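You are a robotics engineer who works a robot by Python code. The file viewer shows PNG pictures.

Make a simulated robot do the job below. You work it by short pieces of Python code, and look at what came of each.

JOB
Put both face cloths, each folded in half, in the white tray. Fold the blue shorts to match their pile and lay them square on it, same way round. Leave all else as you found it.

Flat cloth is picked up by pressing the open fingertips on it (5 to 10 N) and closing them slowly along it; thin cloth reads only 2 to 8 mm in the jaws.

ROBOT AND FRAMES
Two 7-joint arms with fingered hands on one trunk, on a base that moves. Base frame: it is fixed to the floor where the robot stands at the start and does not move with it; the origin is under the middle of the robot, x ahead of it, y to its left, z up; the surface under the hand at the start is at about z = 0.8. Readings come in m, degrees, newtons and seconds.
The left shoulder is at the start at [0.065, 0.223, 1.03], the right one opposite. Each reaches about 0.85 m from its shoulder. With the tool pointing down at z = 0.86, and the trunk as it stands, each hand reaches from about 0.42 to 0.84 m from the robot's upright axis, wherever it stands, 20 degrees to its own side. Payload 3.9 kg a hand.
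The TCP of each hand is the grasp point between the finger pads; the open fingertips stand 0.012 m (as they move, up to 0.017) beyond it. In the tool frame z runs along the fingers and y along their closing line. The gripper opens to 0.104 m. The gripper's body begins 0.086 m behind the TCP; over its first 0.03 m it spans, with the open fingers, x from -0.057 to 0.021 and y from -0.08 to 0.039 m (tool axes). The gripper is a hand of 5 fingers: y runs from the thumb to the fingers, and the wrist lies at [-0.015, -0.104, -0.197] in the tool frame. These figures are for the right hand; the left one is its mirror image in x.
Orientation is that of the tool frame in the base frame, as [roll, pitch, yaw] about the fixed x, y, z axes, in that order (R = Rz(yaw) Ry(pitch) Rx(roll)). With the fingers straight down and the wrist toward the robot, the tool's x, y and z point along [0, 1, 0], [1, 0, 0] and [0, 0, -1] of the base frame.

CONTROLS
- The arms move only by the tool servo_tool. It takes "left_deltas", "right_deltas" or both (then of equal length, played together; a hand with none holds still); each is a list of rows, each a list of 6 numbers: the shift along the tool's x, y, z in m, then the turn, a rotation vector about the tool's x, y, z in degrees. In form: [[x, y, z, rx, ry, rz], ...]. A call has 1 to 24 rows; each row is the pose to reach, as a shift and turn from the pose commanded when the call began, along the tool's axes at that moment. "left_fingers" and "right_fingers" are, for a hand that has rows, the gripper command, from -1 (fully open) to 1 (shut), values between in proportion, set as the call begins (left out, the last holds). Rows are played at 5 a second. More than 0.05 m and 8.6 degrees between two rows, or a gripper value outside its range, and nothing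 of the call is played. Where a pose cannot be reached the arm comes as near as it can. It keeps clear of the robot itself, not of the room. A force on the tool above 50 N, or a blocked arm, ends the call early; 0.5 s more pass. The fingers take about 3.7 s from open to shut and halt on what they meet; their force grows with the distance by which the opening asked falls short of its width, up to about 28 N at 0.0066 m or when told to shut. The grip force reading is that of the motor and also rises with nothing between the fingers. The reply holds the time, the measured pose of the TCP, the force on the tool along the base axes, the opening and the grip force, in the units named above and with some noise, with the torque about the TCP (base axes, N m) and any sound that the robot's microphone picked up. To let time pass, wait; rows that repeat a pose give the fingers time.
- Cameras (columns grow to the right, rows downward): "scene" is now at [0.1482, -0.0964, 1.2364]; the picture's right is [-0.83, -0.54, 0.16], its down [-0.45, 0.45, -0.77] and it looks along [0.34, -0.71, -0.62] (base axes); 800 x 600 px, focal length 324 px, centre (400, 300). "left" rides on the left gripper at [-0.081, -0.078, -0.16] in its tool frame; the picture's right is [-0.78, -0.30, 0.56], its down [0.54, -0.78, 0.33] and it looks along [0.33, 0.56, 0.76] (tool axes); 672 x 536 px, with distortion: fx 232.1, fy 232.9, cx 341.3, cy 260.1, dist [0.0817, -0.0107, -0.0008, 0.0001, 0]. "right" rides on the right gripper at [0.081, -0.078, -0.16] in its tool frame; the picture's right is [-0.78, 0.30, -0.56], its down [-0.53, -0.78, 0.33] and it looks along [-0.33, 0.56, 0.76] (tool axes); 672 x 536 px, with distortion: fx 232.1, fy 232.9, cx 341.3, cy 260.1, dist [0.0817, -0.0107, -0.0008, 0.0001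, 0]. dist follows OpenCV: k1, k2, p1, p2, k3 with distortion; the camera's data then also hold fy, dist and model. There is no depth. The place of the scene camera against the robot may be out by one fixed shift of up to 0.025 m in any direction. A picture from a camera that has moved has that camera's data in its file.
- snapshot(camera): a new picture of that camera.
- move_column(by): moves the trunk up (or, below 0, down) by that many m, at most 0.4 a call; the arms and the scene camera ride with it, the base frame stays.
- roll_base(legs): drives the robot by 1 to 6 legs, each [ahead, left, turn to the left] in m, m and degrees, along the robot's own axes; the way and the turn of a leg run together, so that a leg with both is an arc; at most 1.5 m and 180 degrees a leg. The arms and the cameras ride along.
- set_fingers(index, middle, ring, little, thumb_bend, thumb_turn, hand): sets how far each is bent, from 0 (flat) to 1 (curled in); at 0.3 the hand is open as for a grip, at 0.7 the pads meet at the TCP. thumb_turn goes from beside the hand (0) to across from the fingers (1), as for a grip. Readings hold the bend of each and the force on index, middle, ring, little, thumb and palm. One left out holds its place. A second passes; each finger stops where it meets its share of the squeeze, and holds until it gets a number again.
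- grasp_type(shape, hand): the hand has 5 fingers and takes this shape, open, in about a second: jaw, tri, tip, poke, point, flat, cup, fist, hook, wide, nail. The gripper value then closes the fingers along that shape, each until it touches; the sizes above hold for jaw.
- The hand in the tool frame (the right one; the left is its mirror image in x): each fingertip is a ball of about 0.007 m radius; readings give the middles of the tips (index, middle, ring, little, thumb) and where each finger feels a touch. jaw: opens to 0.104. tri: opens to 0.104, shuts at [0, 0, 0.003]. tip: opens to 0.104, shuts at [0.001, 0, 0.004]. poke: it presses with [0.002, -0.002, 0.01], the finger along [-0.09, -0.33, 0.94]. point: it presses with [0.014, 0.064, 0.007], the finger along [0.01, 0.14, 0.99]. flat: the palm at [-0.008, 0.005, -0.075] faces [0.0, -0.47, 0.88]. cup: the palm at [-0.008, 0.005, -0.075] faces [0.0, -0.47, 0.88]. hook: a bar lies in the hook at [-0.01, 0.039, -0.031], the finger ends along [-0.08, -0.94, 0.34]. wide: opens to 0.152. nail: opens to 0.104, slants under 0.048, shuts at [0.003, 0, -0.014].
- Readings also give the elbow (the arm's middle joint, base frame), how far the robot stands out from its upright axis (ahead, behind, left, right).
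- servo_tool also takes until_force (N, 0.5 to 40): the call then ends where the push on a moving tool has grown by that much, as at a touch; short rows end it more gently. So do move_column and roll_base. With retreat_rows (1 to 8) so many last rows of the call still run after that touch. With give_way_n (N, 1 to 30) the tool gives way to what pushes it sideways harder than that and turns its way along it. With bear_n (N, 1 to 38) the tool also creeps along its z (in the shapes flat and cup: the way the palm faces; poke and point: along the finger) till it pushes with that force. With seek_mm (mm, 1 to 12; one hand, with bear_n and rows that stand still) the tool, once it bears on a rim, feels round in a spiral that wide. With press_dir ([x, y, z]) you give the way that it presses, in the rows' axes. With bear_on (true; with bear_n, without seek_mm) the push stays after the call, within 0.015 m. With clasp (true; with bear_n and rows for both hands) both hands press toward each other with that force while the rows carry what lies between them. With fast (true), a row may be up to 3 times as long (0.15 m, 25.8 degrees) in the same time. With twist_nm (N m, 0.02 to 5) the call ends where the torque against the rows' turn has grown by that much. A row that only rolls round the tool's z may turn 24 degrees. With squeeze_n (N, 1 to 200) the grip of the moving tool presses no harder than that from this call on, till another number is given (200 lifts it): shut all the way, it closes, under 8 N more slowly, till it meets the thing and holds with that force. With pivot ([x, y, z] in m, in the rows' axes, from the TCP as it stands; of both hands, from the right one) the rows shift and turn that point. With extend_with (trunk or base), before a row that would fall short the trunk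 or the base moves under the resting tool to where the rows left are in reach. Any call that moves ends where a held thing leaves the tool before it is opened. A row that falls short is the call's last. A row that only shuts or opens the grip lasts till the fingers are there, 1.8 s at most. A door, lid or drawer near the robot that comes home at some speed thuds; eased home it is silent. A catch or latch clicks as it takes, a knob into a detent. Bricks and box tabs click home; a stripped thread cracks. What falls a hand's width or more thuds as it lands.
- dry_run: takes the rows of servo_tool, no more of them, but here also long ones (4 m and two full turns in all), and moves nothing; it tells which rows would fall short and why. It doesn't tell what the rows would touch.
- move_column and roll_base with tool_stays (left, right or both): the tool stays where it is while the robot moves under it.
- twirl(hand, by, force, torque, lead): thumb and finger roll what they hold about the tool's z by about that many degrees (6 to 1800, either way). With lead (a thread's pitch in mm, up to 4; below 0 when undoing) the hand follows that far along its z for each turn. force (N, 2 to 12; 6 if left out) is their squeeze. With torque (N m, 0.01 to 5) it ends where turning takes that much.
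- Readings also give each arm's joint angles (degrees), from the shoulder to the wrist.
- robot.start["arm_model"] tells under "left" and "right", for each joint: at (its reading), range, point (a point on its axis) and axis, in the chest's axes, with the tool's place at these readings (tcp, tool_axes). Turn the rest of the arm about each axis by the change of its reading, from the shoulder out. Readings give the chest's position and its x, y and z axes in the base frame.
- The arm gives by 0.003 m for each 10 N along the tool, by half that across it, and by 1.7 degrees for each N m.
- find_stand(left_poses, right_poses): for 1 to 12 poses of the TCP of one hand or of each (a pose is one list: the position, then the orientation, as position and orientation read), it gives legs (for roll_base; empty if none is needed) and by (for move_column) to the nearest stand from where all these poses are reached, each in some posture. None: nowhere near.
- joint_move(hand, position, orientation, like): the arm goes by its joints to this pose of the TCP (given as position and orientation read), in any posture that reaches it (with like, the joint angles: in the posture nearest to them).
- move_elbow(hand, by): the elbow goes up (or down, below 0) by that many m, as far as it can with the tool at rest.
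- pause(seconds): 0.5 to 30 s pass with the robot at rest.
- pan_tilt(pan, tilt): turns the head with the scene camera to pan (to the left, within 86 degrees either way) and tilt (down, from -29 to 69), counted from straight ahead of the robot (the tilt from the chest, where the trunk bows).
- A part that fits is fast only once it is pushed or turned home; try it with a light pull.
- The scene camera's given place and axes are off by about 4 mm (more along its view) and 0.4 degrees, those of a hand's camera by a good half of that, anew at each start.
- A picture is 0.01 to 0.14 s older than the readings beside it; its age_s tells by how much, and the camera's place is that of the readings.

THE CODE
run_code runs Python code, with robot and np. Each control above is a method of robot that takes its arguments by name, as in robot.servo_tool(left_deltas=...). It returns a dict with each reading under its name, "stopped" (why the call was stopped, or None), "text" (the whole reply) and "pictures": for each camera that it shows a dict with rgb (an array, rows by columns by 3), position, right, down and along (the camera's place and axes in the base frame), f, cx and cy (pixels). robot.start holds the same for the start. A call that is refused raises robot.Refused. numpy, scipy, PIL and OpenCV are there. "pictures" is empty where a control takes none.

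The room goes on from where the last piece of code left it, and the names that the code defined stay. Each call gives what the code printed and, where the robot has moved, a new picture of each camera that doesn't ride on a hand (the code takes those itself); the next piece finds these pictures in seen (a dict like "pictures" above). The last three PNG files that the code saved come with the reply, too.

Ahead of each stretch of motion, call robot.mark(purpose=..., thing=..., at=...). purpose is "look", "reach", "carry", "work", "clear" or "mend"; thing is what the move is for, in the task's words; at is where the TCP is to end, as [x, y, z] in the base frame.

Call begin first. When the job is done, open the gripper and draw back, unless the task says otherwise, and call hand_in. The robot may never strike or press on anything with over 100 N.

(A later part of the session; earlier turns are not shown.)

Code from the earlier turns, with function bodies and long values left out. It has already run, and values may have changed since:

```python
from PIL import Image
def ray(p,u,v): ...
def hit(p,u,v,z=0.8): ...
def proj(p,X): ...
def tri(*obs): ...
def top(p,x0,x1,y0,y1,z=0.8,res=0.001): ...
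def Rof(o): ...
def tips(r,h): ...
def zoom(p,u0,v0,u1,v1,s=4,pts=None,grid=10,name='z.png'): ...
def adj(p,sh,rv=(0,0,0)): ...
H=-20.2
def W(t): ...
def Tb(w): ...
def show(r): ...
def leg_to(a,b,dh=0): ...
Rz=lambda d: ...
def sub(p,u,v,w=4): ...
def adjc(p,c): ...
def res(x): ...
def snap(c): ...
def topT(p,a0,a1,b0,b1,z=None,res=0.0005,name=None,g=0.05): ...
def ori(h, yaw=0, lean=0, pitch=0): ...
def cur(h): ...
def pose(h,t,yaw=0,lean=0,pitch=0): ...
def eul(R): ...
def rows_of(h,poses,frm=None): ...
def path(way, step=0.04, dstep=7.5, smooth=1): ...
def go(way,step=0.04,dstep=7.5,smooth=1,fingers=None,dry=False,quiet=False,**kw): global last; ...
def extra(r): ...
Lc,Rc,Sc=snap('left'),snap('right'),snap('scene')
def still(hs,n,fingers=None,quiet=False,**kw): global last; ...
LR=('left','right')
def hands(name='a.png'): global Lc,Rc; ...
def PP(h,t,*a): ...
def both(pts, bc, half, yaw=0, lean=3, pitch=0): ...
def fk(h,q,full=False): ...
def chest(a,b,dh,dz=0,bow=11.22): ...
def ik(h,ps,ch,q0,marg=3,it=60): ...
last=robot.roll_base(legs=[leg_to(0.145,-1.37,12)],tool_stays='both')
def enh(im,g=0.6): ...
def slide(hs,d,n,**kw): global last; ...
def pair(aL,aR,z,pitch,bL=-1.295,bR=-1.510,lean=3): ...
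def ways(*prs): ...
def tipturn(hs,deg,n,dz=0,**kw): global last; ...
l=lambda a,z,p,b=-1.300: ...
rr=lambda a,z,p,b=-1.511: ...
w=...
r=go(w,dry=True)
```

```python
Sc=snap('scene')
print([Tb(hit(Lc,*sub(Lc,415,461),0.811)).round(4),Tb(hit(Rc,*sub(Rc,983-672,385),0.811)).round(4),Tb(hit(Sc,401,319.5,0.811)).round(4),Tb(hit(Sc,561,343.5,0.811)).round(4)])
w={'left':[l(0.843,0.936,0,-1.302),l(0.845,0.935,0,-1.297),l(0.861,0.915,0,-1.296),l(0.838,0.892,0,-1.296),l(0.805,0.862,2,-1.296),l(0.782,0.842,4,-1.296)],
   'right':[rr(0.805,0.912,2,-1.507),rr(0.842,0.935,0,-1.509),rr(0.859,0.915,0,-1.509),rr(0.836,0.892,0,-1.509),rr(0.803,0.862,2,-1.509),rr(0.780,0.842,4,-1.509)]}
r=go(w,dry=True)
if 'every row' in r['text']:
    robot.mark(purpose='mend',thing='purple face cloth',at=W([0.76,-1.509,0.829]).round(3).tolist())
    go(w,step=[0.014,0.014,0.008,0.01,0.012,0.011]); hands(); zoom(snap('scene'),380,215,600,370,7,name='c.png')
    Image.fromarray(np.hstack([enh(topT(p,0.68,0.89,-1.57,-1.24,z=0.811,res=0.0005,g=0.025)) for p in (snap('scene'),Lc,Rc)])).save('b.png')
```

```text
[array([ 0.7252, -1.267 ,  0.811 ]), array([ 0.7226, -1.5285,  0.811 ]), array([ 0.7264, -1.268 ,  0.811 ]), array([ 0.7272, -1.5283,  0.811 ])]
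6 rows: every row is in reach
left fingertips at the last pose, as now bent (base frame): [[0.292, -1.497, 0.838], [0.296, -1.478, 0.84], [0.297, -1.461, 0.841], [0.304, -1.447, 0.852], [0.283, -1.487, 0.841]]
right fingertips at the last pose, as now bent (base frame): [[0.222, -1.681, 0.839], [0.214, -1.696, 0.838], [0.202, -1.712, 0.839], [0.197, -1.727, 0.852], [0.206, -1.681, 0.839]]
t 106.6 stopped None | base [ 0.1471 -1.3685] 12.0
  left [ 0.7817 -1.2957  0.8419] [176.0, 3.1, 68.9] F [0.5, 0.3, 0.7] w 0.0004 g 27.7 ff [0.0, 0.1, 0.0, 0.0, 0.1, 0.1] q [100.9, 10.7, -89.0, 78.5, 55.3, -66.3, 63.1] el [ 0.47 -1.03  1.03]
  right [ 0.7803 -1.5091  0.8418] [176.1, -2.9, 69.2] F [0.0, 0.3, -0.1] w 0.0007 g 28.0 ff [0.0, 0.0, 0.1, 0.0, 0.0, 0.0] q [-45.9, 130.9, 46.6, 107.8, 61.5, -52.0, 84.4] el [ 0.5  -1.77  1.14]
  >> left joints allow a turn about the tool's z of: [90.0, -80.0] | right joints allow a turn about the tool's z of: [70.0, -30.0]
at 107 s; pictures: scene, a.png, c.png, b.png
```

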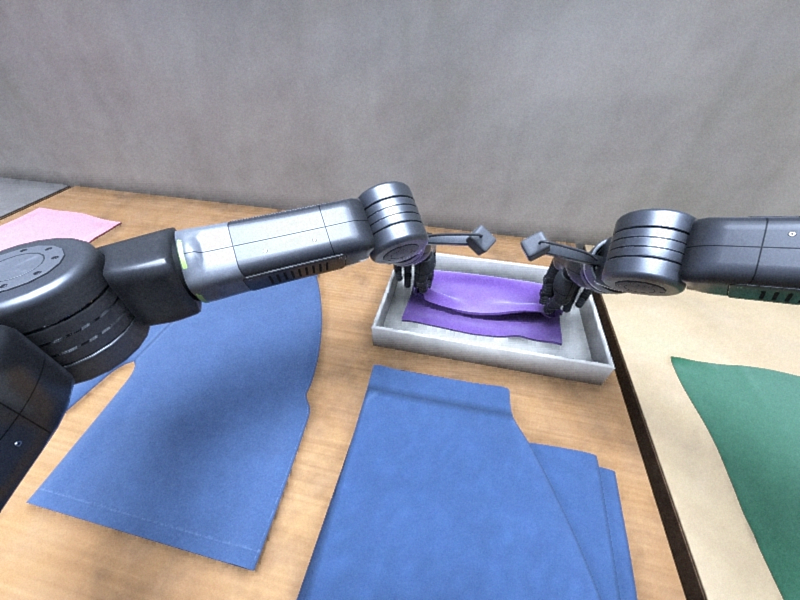

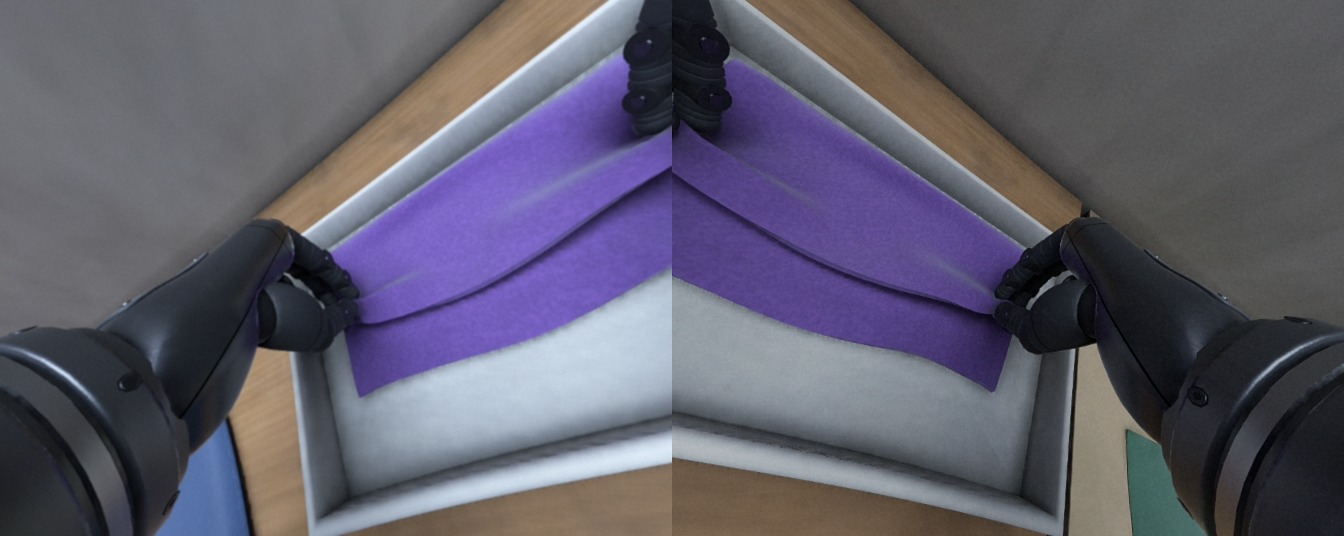

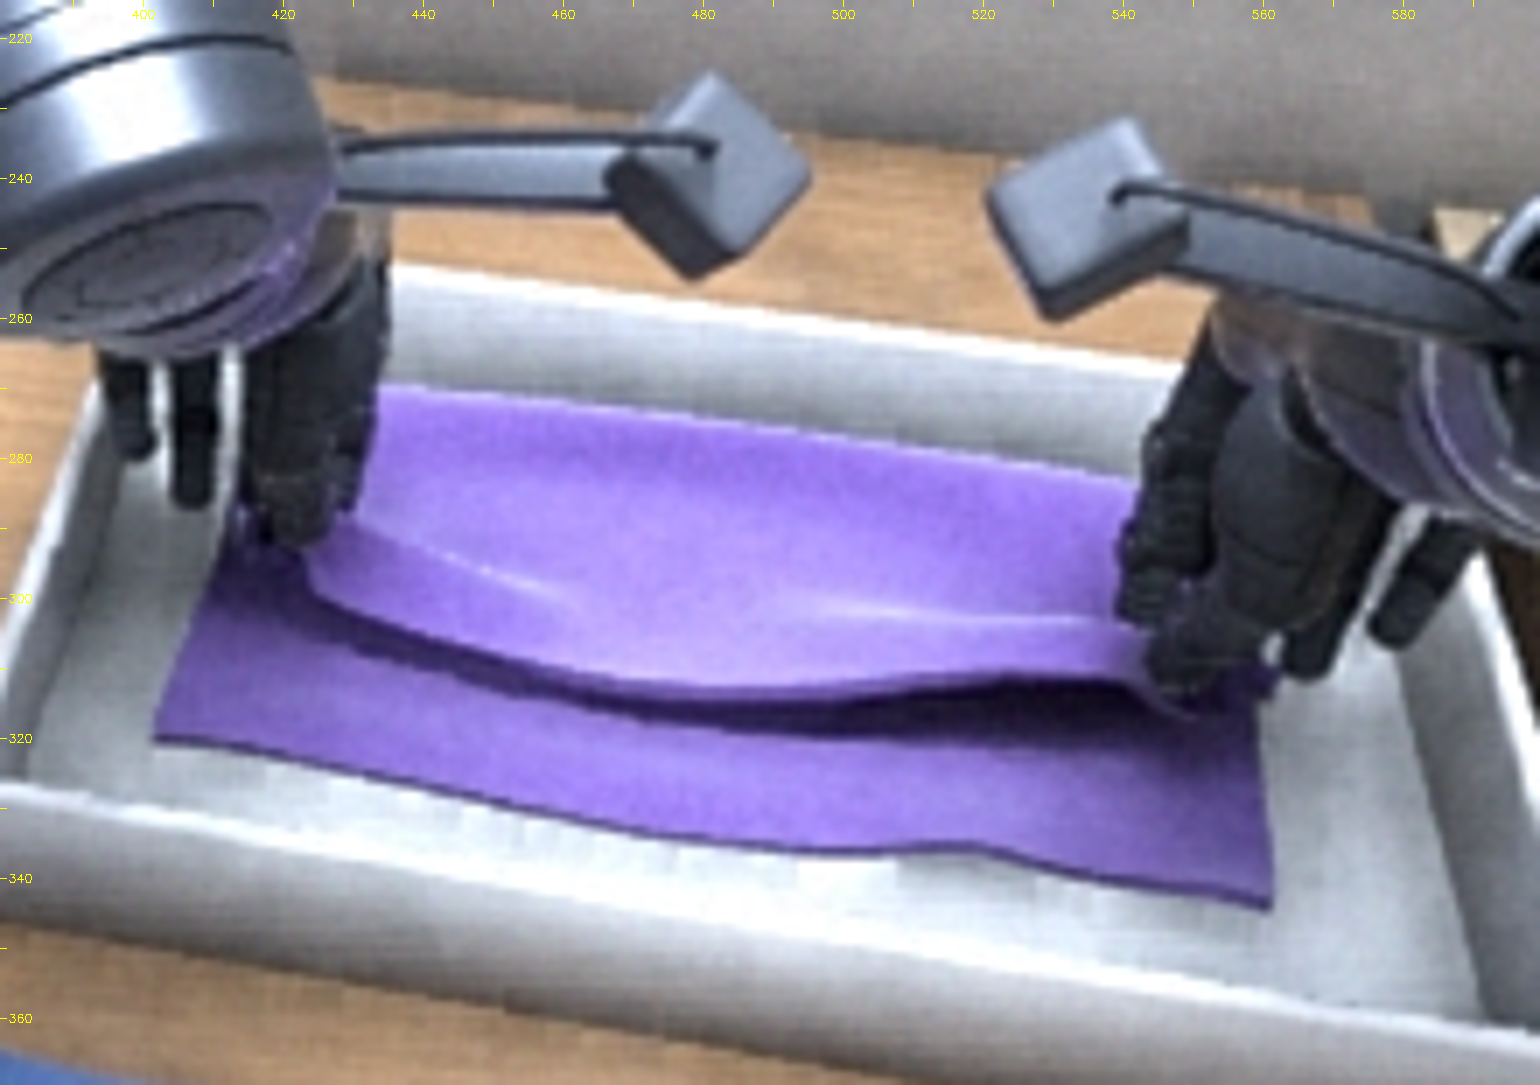

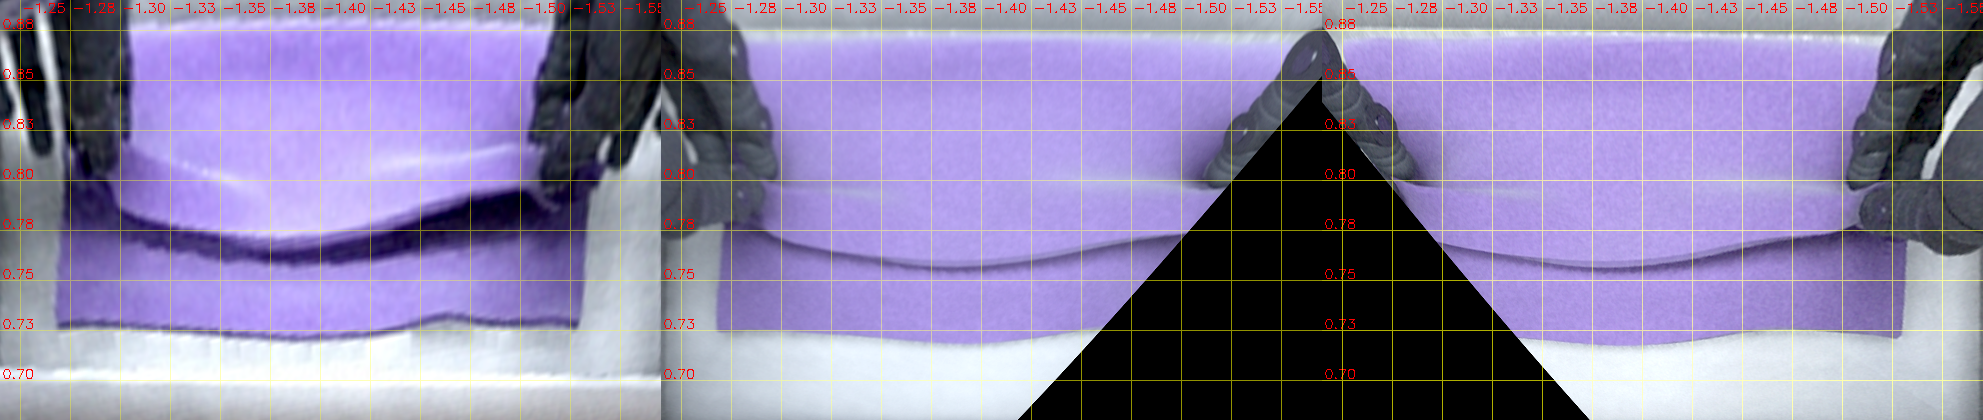

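```python
go({'left':[l(0.763,0.839,5,-1.2955),l(0.757,0.831,6,-1.2955)],'right':[rr(0.759,0.839,5,-1.508),rr(0.753,0.831,6,-1.508)]},step=[0.007,0.005],smooth=0)
hands()
Image.fromarray(np.hstack([enh(topT(p,0.68,0.89,-1.57,-1.24,z=0.812,res=0.0005,g=0.025)) for p in (snap('scene'),Lc,Rc)])).save('b.png')
```

```text
t 108.2 stopped None | base [ 0.1471 -1.3685] 12.0
  left [ 0.757  -1.295   0.8317] [174.2, 3.1, 68.7] F [0.3, 0.2, 0.1] w 0.0004 g 27.9 ff [0.0, 0.0, 0.0, 0.0, 0.1, 0.0] q [99.5, 14.0, -89.8, 87.2, 50.2, -67.8, 69.2] el [ 0.47 -1.01  1.02]
  right [ 0.753  -1.5076  0.8308] [173.8, -2.8, 69.2] F [0.5, 0.3, -0.1] w 0.0007 g 28.1 ff [0.0, 0.0, 0.1, 0.0, 0.1, 0.0] q [-45.9, 128.6, 45.7, 115.6, 52.8, -55.1, 92.7] el [ 0.49 -1.78  1.13]
  >> left joints allow a turn about the tool's z of: [110.0, -100.0] | right joints allow a turn about the tool's z of: [80.0, -40.0]
at 108 s; pictures: scene, a.png, b.png
```

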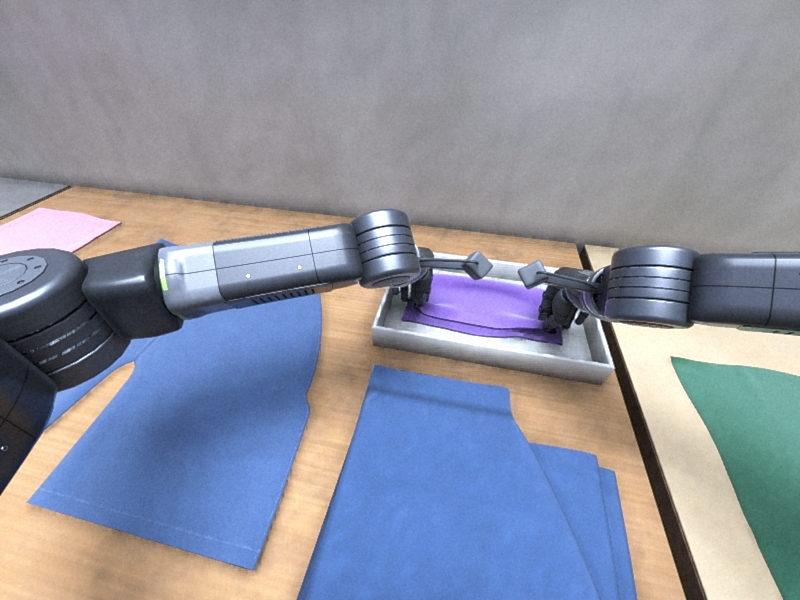

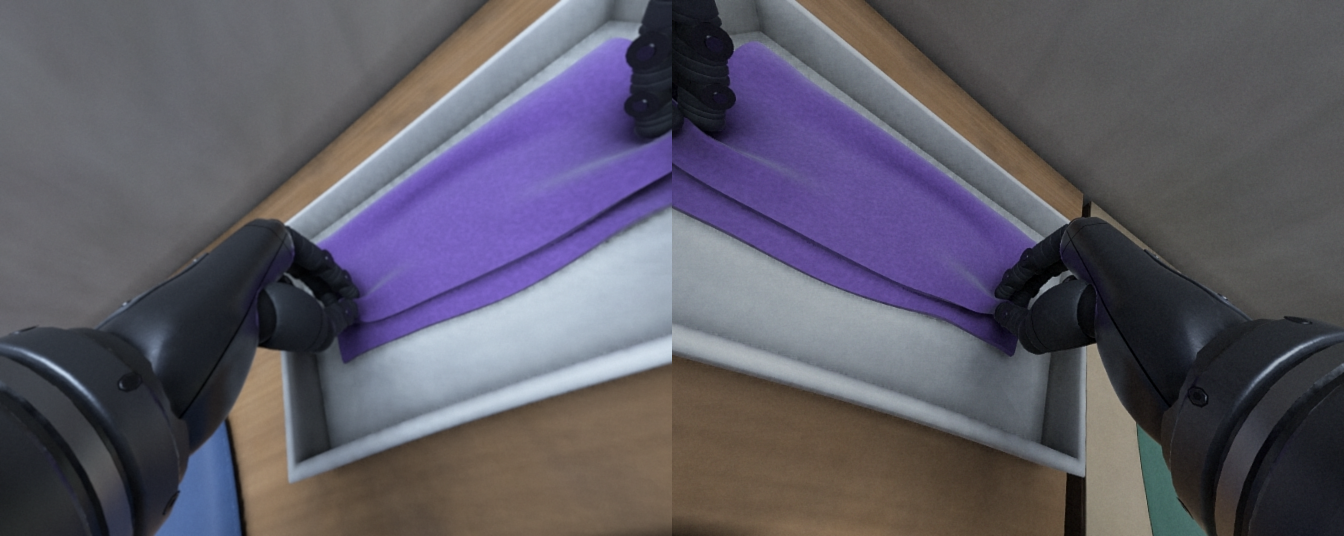

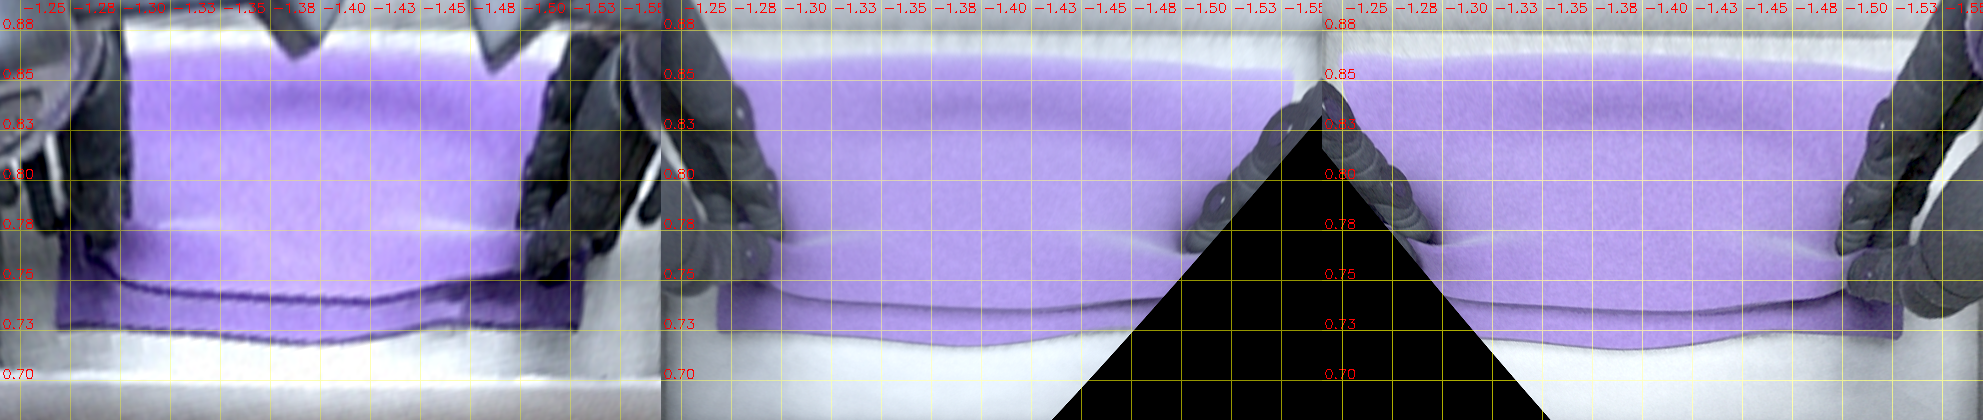

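```python
go({'left':[l(0.752,0.830,6,-1.2955)],'right':[rr(0.748,0.830,6,-1.508)]},step=0.003,smooth=0,quiet=True)
robot.mark(purpose='clear',thing='purple face cloth',at=W([0.748,-1.508,0.89]).round(3).tolist())
still(LR,2,fingers={'left':0.3,'right':0.3})
w={'left':[l(0.752,0.85,5,-1.2955),l(0.745,0.89,3,-1.29)],'right':[rr(0.748,0.85,5,-1.508),rr(0.741,0.89,3,-1.515)]}
go(w,step=[0.01,0.02],smooth=0)
hands()
Image.fromarray(np.hstack([enh(topT(p,0.68,0.89,-1.57,-1.24,z=0.812,res=0.0005,g=0.025)) for p in (snap('scene'),Lc,Rc)])).save('b.png')
zoom(snap('scene'),380,255,600,370,8,name='c.png')
```

```text
t 110.3 stopped None | base [ 0.1471 -1.3685] 12.0
  left [ 0.7524 -1.2955  0.8292] [173.8, 2.9, 68.7] F [0.6, 0.4, 0.2] w 0.0366 g 0.0 ff [0.0, 0.0, 0.1, 0.1, 0.0, 0.0] q [100.2, 14.4, -91.2, 88.7, 49.8, -67.6, 71.0] el [ 0.47 -1.01  1.02]
  right [ 0.7482 -1.5088  0.8301] [174.0, -3.3, 69.7] F [0.0, 0.5, 0.1] w 0.0374 g 0.0 ff [0.0, 0.1, 0.0, 0.0, 0.1, 0.1] q [-45.5, 127.5, 45.5, 116.6, 52.6, -54.7, 92.4] el [ 0.49 -1.78  1.13]
  >> left_mean force: [0.55, 0.24, 0.21] | right_mean force: [0.15, 0.49, 0.12] | left joints allow a turn about the tool's z of: [110.0, -100.0] | right joints allow a turn about the tool's z of: [90.0, -40.0]
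t 111.8 stopped None | base [ 0.1471 -1.3685] 12.0
  left [ 0.745  -1.2901  0.8902] [176.9, 2.9, 68.8] F [0.1, 0.3, -0.2] w 0.037 g 0.1 ff [0.1, 0.0, 0.0, 0.0, 0.0, 0.0] q [105.4, 14.6, -86.0, 87.6, 59.4, -73.5, 65.0] el [ 0.47 -1.01  1.05]
  right [ 0.7412 -1.5149  0.89  ] [176.9, -2.7, 69.0] F [0.5, 0.2, 0.2] w 0.0366 g 0.1 ff [0.0, 0.0, 0.0, 0.0, 0.1, 0.0] q [-36.2, 127.1, 46.6, 115.4, 68.2, -58.3, 81.4] el [ 0.47 -1.79  1.16]
  >> left joints allow a turn about the tool's z of: [110.0, -90.0] | right joints allow a turn about the tool's z of: [90.0, -160.0]
at 112 s; pictures: scene, a.png, b.png, c.png
```

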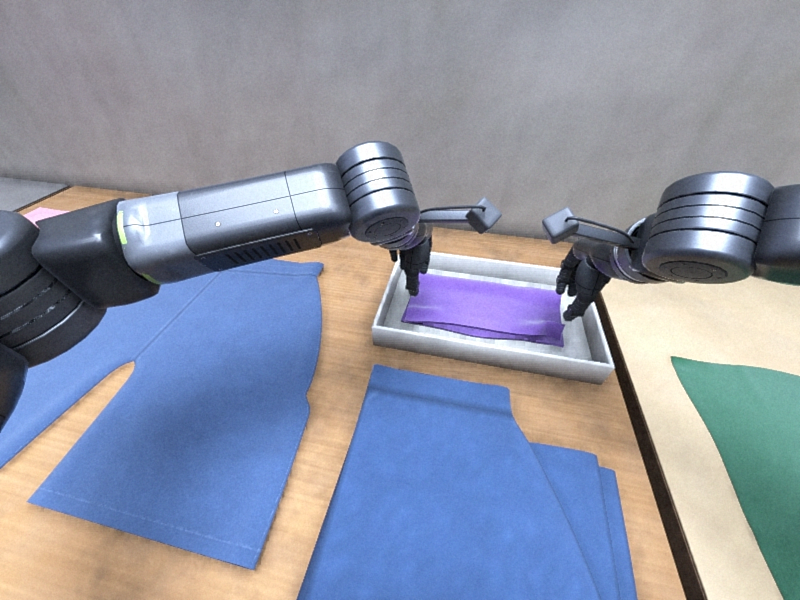

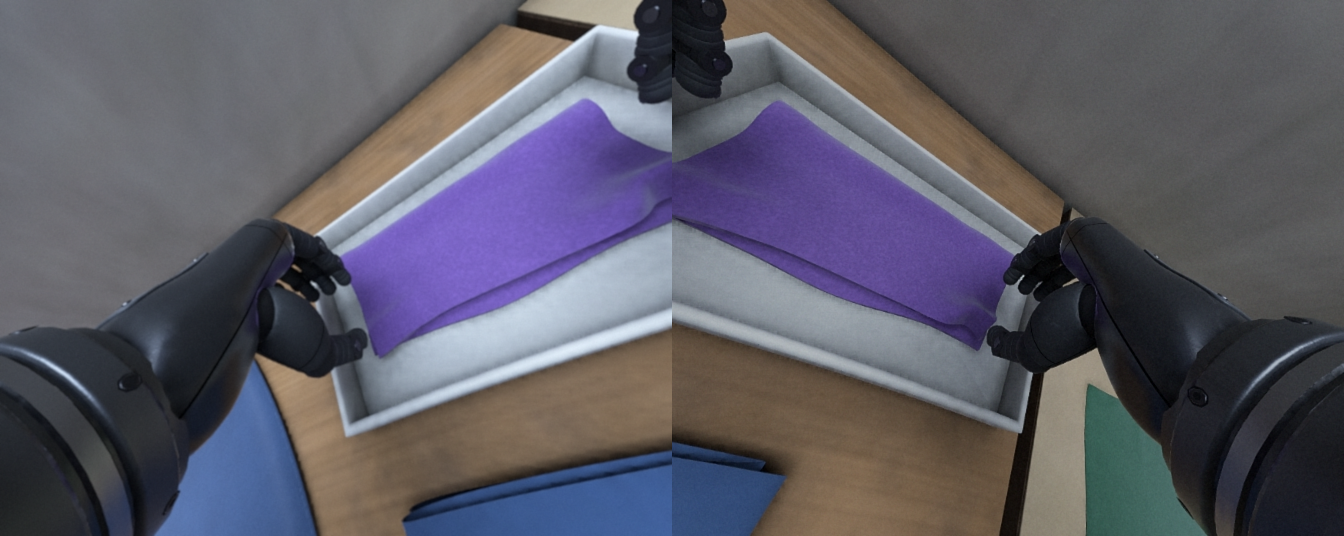

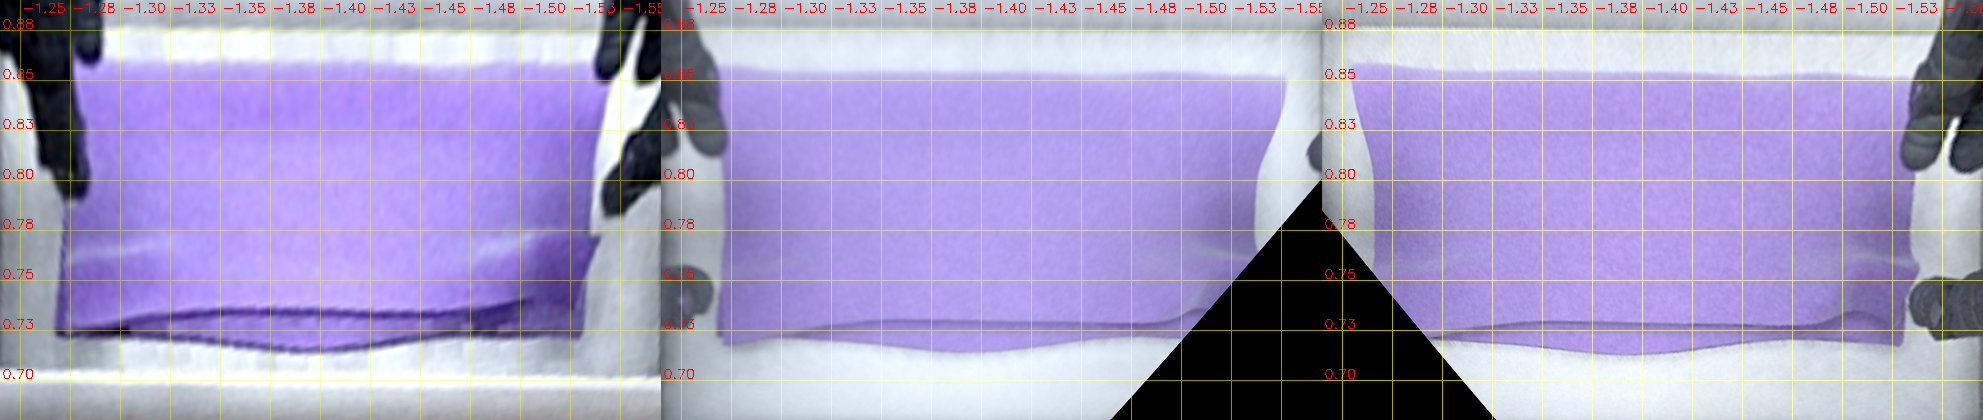

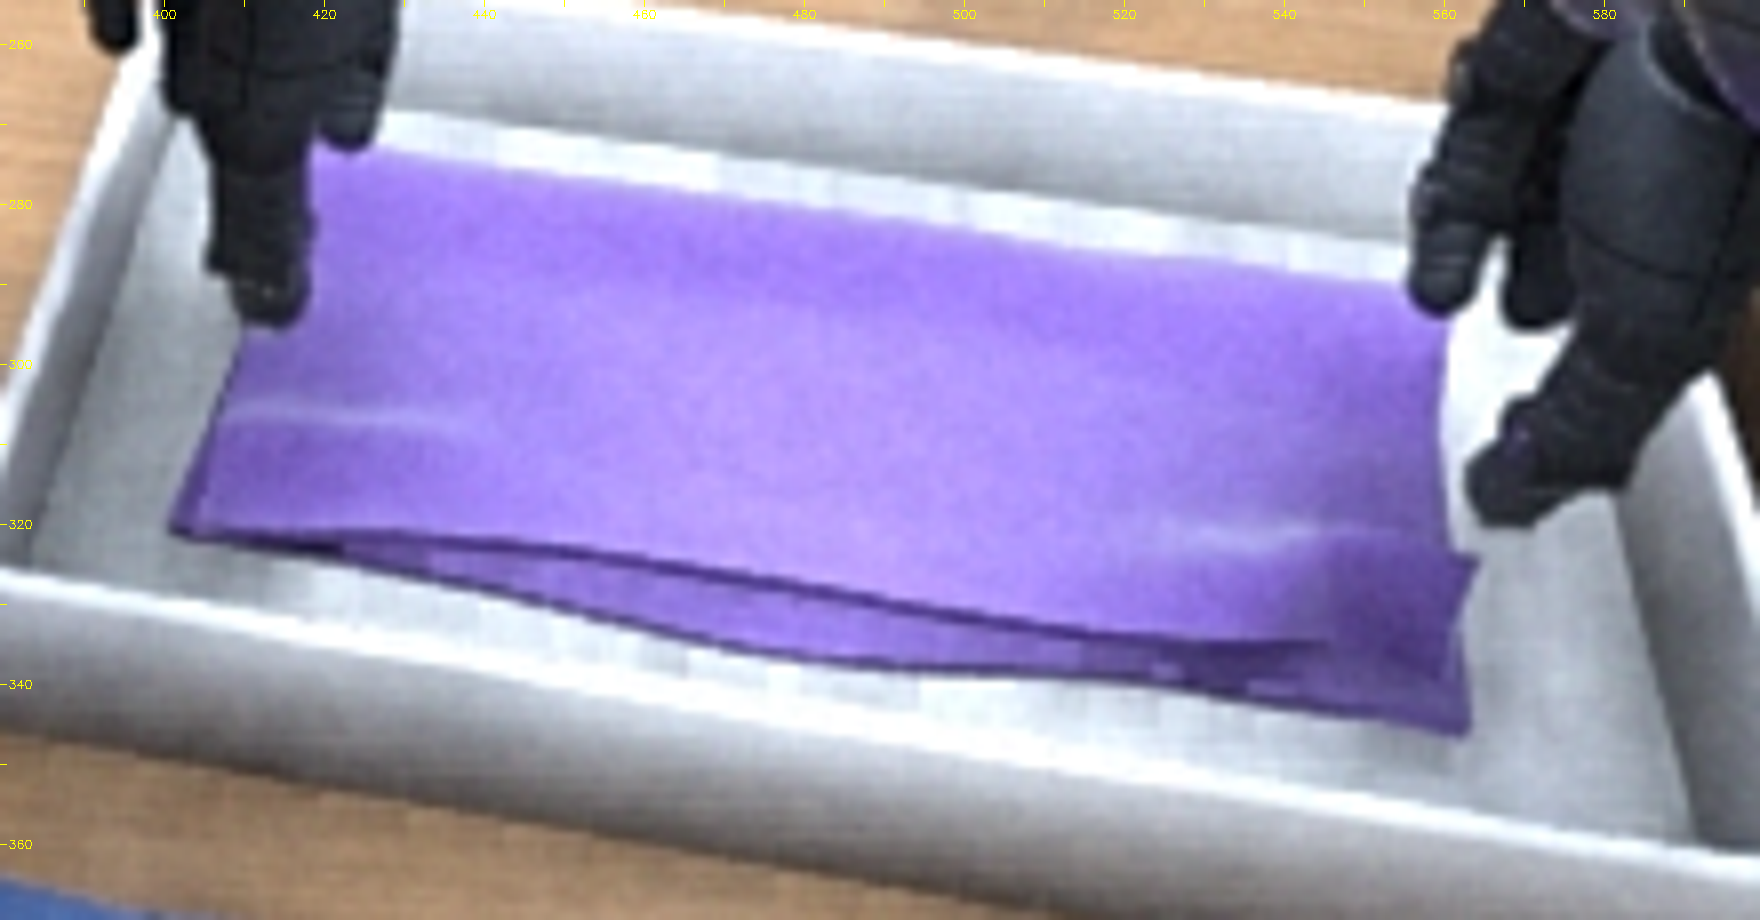

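```python
bx,by_,bh=last['robot x, y, heading']
def chest_now(): return np.array(last['chest position']),np.array(last['chest axes']).T
def rel_pose(h,x,y,z,yaw=0,lean=0,pitch=0):
    bx,by_,bh=last['robot x, y, heading']
    return np.array([bx,by_,0])+Rz(bh)@[x,y,z],ori(h,bh-H+yaw,lean,pitch)
ch=chest_now(); q0=np.array(last['right_joint angles'])
def torel(p):
    bx,by_,bh=last['robot x, y, heading']; return (np.asarray(p)-[bx,by_,0])@Rz(bh)
for A in [(0.55,-0.28,0.98),(0.45,-0.45,0.98),(0.40,-0.55,0.98),(0.3,-0.6,0.98)]:
    qa,e=ik('right',rel_pose('right',*A),ch,q0)
    for B in [(0.53,-0.15,0.95),(0.48,-0.3,0.96),A]:
        qb,e2=ik('right',rel_pose('right',*B),ch,[95,40,-70,115,65,-95,70])
        Ps=np.array([torel(ch[0]+ch[1]@fk('right',qa+(qb-qa)*t)[0]) for t in np.linspace(0,1,21)])
        d=Ps[-1]-Ps[0]; tt=np.clip((Ps-Ps[0])@d/max(1e-6,d@d),0,1)
        print(A,B,qa.round(),qb.round(),'err %.3f %.3f dev %.2f zmin %.2f zmax %.2f'%(e,e2,np.linalg.norm(Ps-Ps[0]-tt[:,None]*d,axis=1).max(),Ps[:,2].min(),Ps[:,2].max()))
```

```text
(0.55, -0.28, 0.98) (0.53, -0.15, 0.95) [-28. 126.  51. 106.  91. -61.  48.] [102.  42. -67. 113.  64. -97.  64.] err 0.000 0.000 dev 0.21 zmin 0.88 zmax 0.99
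(0.55, -0.28, 0.98) (0.48, -0.3, 0.96) [-28. 126.  51. 106.  91. -61.  48.] [ 98.  70. -60. 121.  75. -89.  47.] err 0.000 0.000 dev 0.16 zmin 0.94 zmax 1.00
(0.55, -0.28, 0.98) (0.55, -0.28, 0.98) [-28. 126.  51. 106.  91. -61.  48.] [102.  58. -63. 106.  71. -91.  44.] err 0.000 0.000 dev 0.22 zmin 0.92 zmax 1.01
(0.45, -0.45, 0.98) (0.53, -0.15, 0.95) [ -9.  91.  48. 109.  87. -81.  20.] [102.  42. -67. 113.  64. -97.  64.] err 0.000 0.000 dev 0.08 zmin 0.89 zmax 0.98
(0.45, -0.45, 0.98) (0.48, -0.3, 0.96) [ -9.  91.  48. 109.  87. -81.  20.] [ 98.  70. -60. 121.  75. -89.  47.] err 0.000 0.000 dev 0.03 zmin 0.94 zmax 0.98
(0.45, -0.45, 0.98) (0.45, -0.45, 0.98) [ -9.  91.  48. 109.  87. -81.  20.] [ 96.  89. -57. 109.  87. -82.  20.] err 0.000 0.000 dev 0.00 zmin 0.98 zmax 0.98
(0.4, -0.55, 0.98) (0.53, -0.15, 0.95) [ -5.  79.  57. 100.  84. -94.   1.] [102.  42. -67. 113.  64. -97.  64.] err 0.000 0.000 dev 0.08 zmin 0.90 zmax 0.98
(0.4, -0.55, 0.98) (0.48, -0.3, 0.96) [ -5.  79.  57. 100.  84. -94.   1.] [ 98.  70. -60. 121.  75. -89.  47.] err 0.000 0.000 dev 0.03 zmin 0.95 zmax 0.98
(0.4, -0.55, 0.98) (0.4, -0.55, 0.98) [ -5.  79.  57. 100.  84. -94.   1.] [ 95. 101. -58. 100.  96. -78.   1.] err 0.000 0.000 dev 0.06 zmin 0.98 zmax 1.01
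(0.3, -0.6, 0.98) (0.53, -0.15, 0.95) [  -7.   68.   76.   99.   80. -111.  -12.] [102.  42. -67. 113.  64. -97.  64.] err 0.000 0.000 dev 0.08 zmin 0.91 zmax 0.98
(0.3, -0.6, 0.98) (0.48, -0.3, 0.96) [  -7.   68.   76.   99.   80. -111.  -12.] [ 98.  70. -60. 121.  75. -89.  47.] err 0.000 0.000 dev 0.04 zmin 0.96 zmax 0.98
(0.3, -0.6, 0.98) (0.3, -0.6, 0.98) [  -7.   68.   76.   99.   80. -111.  -12.] [ 98. 117. -61.  99. 105. -79. -14.] err 0.000 0.000 dev 0.15 zmin 0.98 zmax 1.06
at 112 s; pictures: none, as the robot has not moved
```

```python
pr=rel_pose('right',0.50,-0.35,0.98,0,3); pl=rel_pose('left',0.51,0.12,0.94,0,3)
robot.mark(purpose='clear',thing='purple face cloth',at=pr[0].round(3).tolist())
w={'left':[pl],'right':[pr]}
r=go(w,dry=True)
if 'every row' in r['text']:
    go(w,step=0.03,dstep=4,fingers={'left':0.25,'right':0.25})
    pe=rel_pose('right',0.50,-0.22,0.96,0,3)
    qa=np.array(last['right_joint angles']); qb,e=ik('right',pe,chest_now(),[100,50,-65,115,65,-95,60])
    Ps=np.array([torel(ch[0]+ch[1]@fk('right',qa+(qb-qa)*t)[0]) for t in np.linspace(0,1,11)]); print(qb.round(),e,Ps.round(2))
    if Ps[:,2].min()>0.89:
        robot.mark(purpose='reach',thing='pink face cloth',at=pe[0].round(3).tolist())
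        try:
            last=robot.joint_move(hand='right',position=pe[0].tolist(),orientation=eul(pe[1]),like=qb.tolist()); show(last); extra(last)
        except robot.Refused as ex: print('refused',ex)
```

```text
5 rows: every row is in reach
left fingertips at the last pose, as now bent (base frame): [[0.211, -1.299, 0.936], [0.214, -1.282, 0.935], [0.217, -1.265, 0.938], [0.221, -1.251, 0.949], [0.161, -1.285, 0.936]]
right fingertips at the last pose, as now bent (base frame): [[0.136, -1.75, 0.976], [0.133, -1.766, 0.975], [0.132, -1.783, 0.977], [0.132, -1.799, 0.99], [0.085, -1.748, 0.977]]
t 113.7 stopped None | base [ 0.1471 -1.3685] 12.0
  left [ 0.6207 -1.1446  0.9401] [180.0, 3.3, 81.6] F [1.1, 0.0, 0.6] w 0.0385 g 0.0 ff [0.0, 0.1, 0.0, 0.1, 0.1, 0.1] q [111.9, 42.9, -81.7, 117.2, 69.2, -87.2, 74.6] el [ 0.36 -0.88  1.08]
  right [ 0.709  -1.6063  0.9801] [179.9, -3.1, 81.7] F [0.8, 0.3, 0.3] w 0.0392 g 0.1 ff [0.1, 0.0, 0.1, 0.1, 0.0, 0.1] q [-20.8, 108.5, 49.8, 111.0, 90.7, -67.2, 38.7] el [ 0.39 -1.86  1.12]
  >> left joints allow a turn about the tool's z of: [210.0, -140.0] | right joints allow a turn about the tool's z of: [130.0, -150.0]
[ 99.  57. -62. 119.  71. -93.  58.] 2.8093796354918986e-05 [[ 0.5  -0.35  0.98]
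 [ 0.48 -0.39  0.98]
 [ 0.47 -0.41  0.97]
 [ 0.46 -0.42  0.95]
 [ 0.46 -0.42  0.93]
 [ 0.46 -0.39  0.92]
 [ 0.47 -0.36  0.92]
 [ 0.48 -0.33  0.92]
 [ 0.49 -0.29  0.93]
 [ 0.5  -0.25  0.94]
 [ 0.5  -0.22  0.96]]
t 118.1 stopped None | base [ 0.1471 -1.3685] 12.0
  left [ 0.6204 -1.1448  0.9397] [-179.9, 3.2, 81.6] F [0.5, 0.7, 0.2] w 0.0385 g 0.1 ff [0.0, 0.0, 0.0, 0.1, 0.1, 0.0] q [112.1, 42.9, -81.5, 117.3, 69.4, -87.5, 74.7] el [ 0.36 -0.88  1.08]
  right [ 0.6817 -1.4798  0.9599] [-179.8, -3.2, 81.8] F [-0.1, 0.5, 0.1] w 0.0392 g 0.1 ff [0.1, 0.0, 0.1, 0.0, 0.0, 0.1] q [97.5, 55.9, -59.0, 119.4, 70.4, -94.5, 58.2] el [ 0.51 -1.79  1.03]
at 118 s; pictures: scene
```

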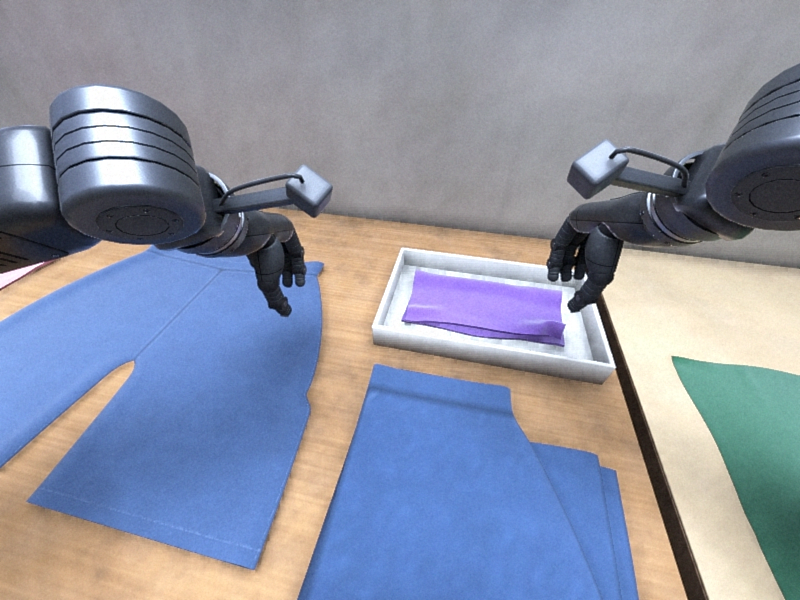

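```python
robot.mark(purpose='reach',thing='pink face cloth',at=W([0.665,-0.474,0.815]).round(3).tolist())
last=robot.roll_base(legs=[leg_to(0.09,-0.365,0)]); show(last); extra(last)
hands('h.png')
Image.fromarray(np.hstack([enh(topT(p,0.60,0.96,-0.56,-0.19,z=0.804,res=0.0006,g=0.025)) for p in (snap('scene'),Lc,Rc)])).save('b.png')
```

```text
t 123.4 stopped None | base [ 0.0896 -0.3611] 0.3
  left [ 0.5977 -0.2401  0.9399] [-179.9, 3.2, 69.7] F [0.4, 0.0, 0.0] w 0.0385 g 0.1 ff [0.0, 0.1, 0.0, 0.0, 0.0, 0.0] q [112.1, 42.9, -81.5, 117.3, 69.4, -87.5, 74.7] el [0.4  0.07 1.08]
  right [ 0.5889 -0.5803  0.9604] [-179.8, -3.3, 69.9] F [0.3, 0.0, 0.2] w 0.0392 g 0.0 ff [0.0, 0.0, 0.1, 0.0, 0.0, 0.0] q [97.5, 55.9, -58.9, 119.3, 70.5, -94.6, 58.2] el [ 0.35 -0.85  1.03]
at 123 s; pictures: scene, h.png, b.png
```

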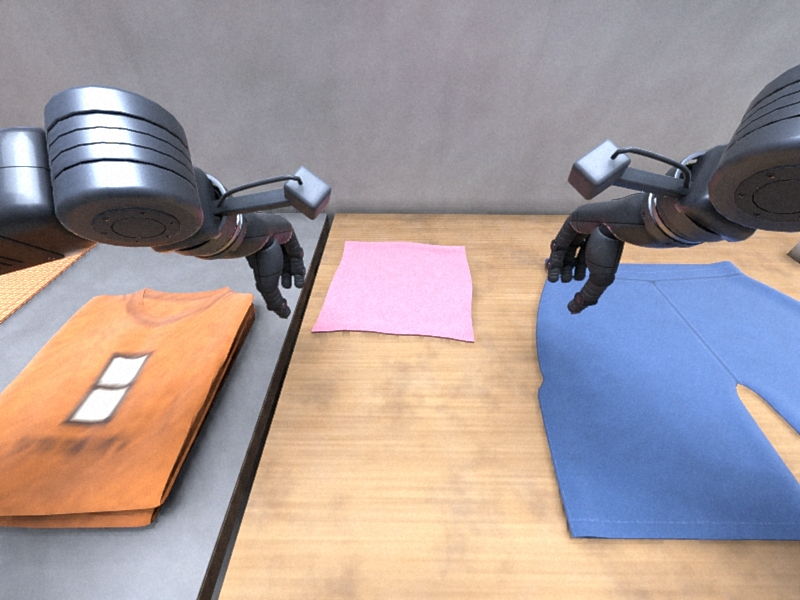

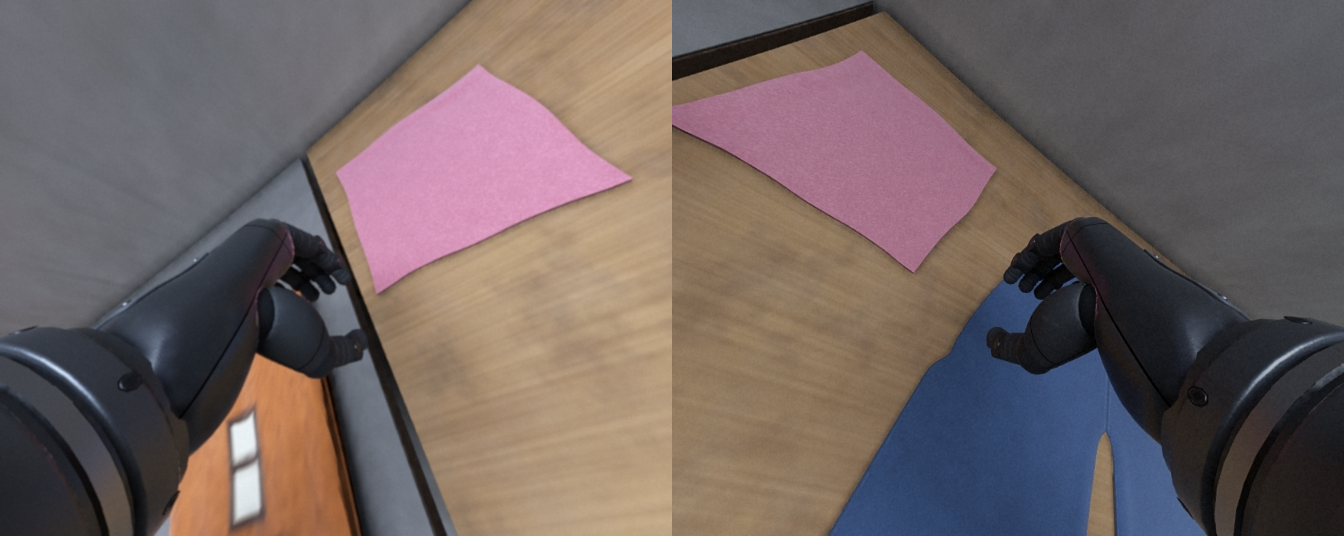

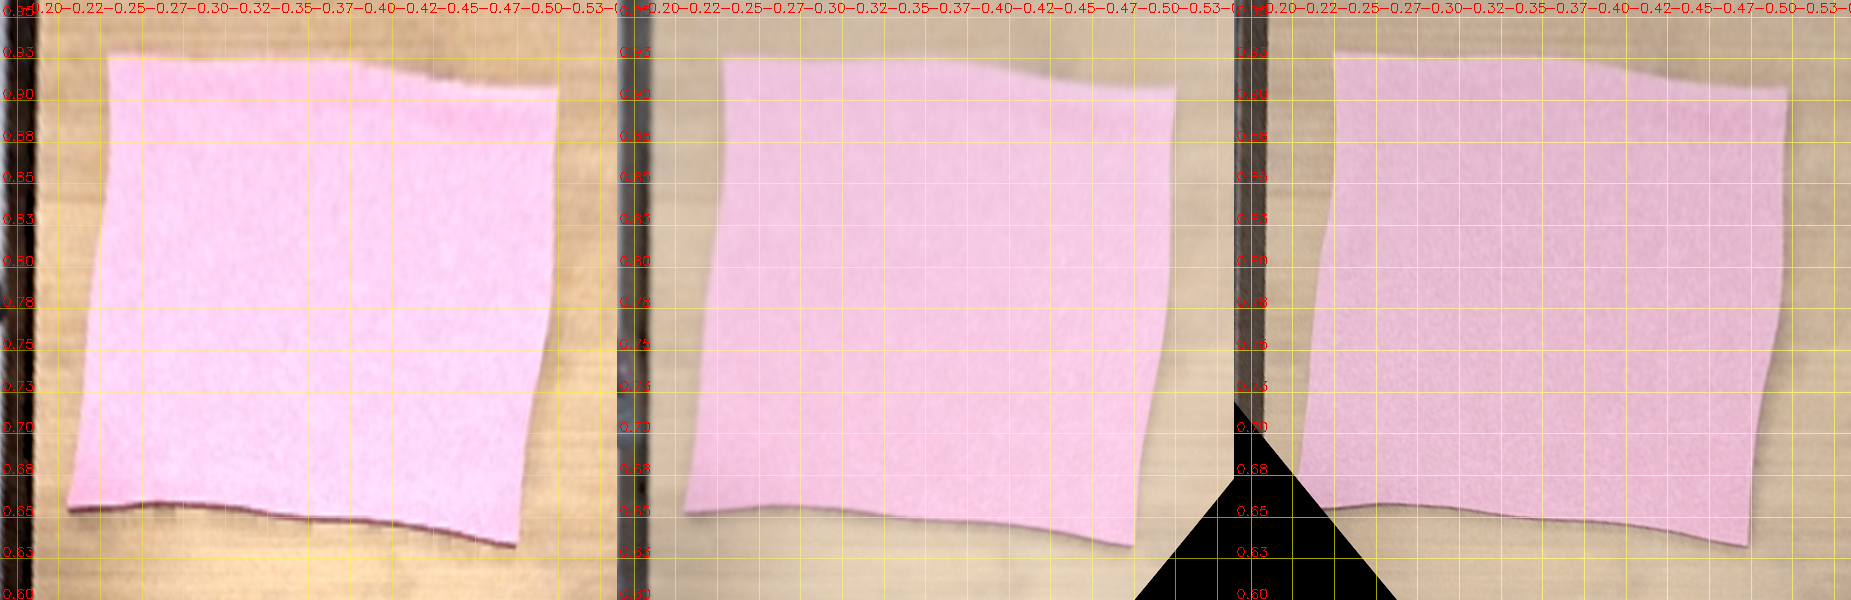

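```python
robot.mark(purpose='reach',thing='pink face cloth',at=W([0.6685,-0.4745,0.814]).round(3).tolist())
w=both([(0.672,0.86),(0.6775,0.835),(0.6775,0.8165)],-0.3685,0.1063,-4.8,3,2)
r=go(w,dry=True)
if 'every row' in r['text']:
    go(w,step=[0.03,0.014,0.008],smooth=0)
    still(LR,4,bear_n=6)
    still(LR,6,fingers={'left':1,'right':1},bear_n=6)
    hands()
    for h in LR: print(last[h+'_fingertips'])
```

```text
6 rows: every row is in reach
left fingertips at the last pose, as now bent (base frame): [[0.575, -0.5, 0.813], [0.583, -0.485, 0.813], [0.59, -0.47, 0.816], [0.597, -0.457, 0.827], [0.529, -0.472, 0.812]]
right fingertips at the last pose, as now bent (base frame): [[0.49, -0.682, 0.813], [0.484, -0.697, 0.813], [0.478, -0.712, 0.815], [0.471, -0.728, 0.827], [0.44, -0.665, 0.812]]
t 126.6 stopped None | base [ 0.0896 -0.3611] 0.3
  left [ 0.6865 -0.2626  0.8163] [178.1, 3.3, 64.9] F [0.7, 0.4, 0.8] w 0.0385 g 0.1 ff [0.0, 0.0, 0.0, 0.0, 0.0, 0.1] q [98.0, 36.0, -88.6, 101.3, 53.1, -69.3, 67.7] el [0.43 0.04 1.01]
  right [ 0.6687 -0.4747  0.8163] [178.0, -2.9, 65.2] F [0.4, 0.7, 0.5] w 0.0396 g 0.0 ff [0.1, 0.0, 0.0, 0.1, 0.1, 0.0] q [85.8, 35.8, -73.3, 106.6, 43.4, -85.4, 71.9] el [ 0.42 -0.76  0.96]
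  >> left joints allow a turn about the tool's z of: [150.0, -140.0] | right joints allow a turn about the tool's z of: [120.0, -200.0]
t 127.9 stopped None | base [ 0.0896 -0.3611] 0.3
  left [ 0.687  -0.2629  0.8144] [178.0, 3.3, 64.9] F [0.5, 1.0, 7.5] w 0.0377 g 0.0 ff [0.0, 0.1, 0.0, 0.1, 0.0, 0.1] q [97.7, 35.8, -88.6, 100.8, 52.9, -69.0, 67.5] el [0.43 0.04 1.01]
  right [ 0.6692 -0.4743  0.8152] [178.0, -3.0, 65.2] F [0.1, 0.4, 6.0] w 0.0374 g 0.1 ff [0.1, 0.0, 0.0, 0.0, 0.0, 0.1] q [85.6, 35.6, -73.3, 106.1, 43.3, -85.2, 71.7] el [ 0.42 -0.76  0.96]
  >> left_mean force: [0.46, 0.67, 4.24] | right_mean force: [0.38, 0.45, 5.08] | left joints allow a turn about the tool's z of: [150.0, -140.0] | right joints allow a turn about the tool's z of: [120.0, -210.0]
t 131.0 stopped None | base [ 0.0896 -0.3611] 0.3
  left [ 0.6873 -0.2643  0.8158] [177.8, 3.4, 64.8] F [0.1, -0.8, 6.1] w 0.0 g 27.8 ff [0.0, 0.1, 0.0, 0.1, 0.0, 0.0] q [97.7, 35.8, -88.5, 100.9, 52.7, -69.0, 67.7] el [0.43 0.04 1.01]
  right [ 0.6689 -0.4738  0.8148] [177.7, -3.0, 65.2] F [0.3, 0.7, 5.9] w 0.0 g 28.5 ff [0.0, 0.0, 0.1, 0.1, 0.0, 0.0] q [85.5, 35.6, -73.3, 106.4, 42.9, -85.2, 71.9] el [ 0.42 -0.76  0.96]
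  >> left_mean force: [0.45, -0.8, 6.27] | right_mean force: [0.26, 0.95, 5.69] | left joints allow a turn about the tool's z of: [150.0, -140.0] | right joints allow a turn about the tool's z of: [120.0, -210.0]
[[-0.0065, 0.0046, 0.0054], [0.0098, 0.0049, 0.0041], [0.0281, 0.0, 0.0009], [0.0412, 0.0006, -0.0124], [0.0003, -0.0102, 0.0037]]
[[0.0059, 0.0047, 0.0039], [-0.0081, 0.0041, 0.0041], [-0.0273, -0.0013, -0.0002], [-0.0429, 0.0014, -0.0119], [0.0011, -0.0083, 0.0032]]
at 131 s; pictures: scene, a.png
```

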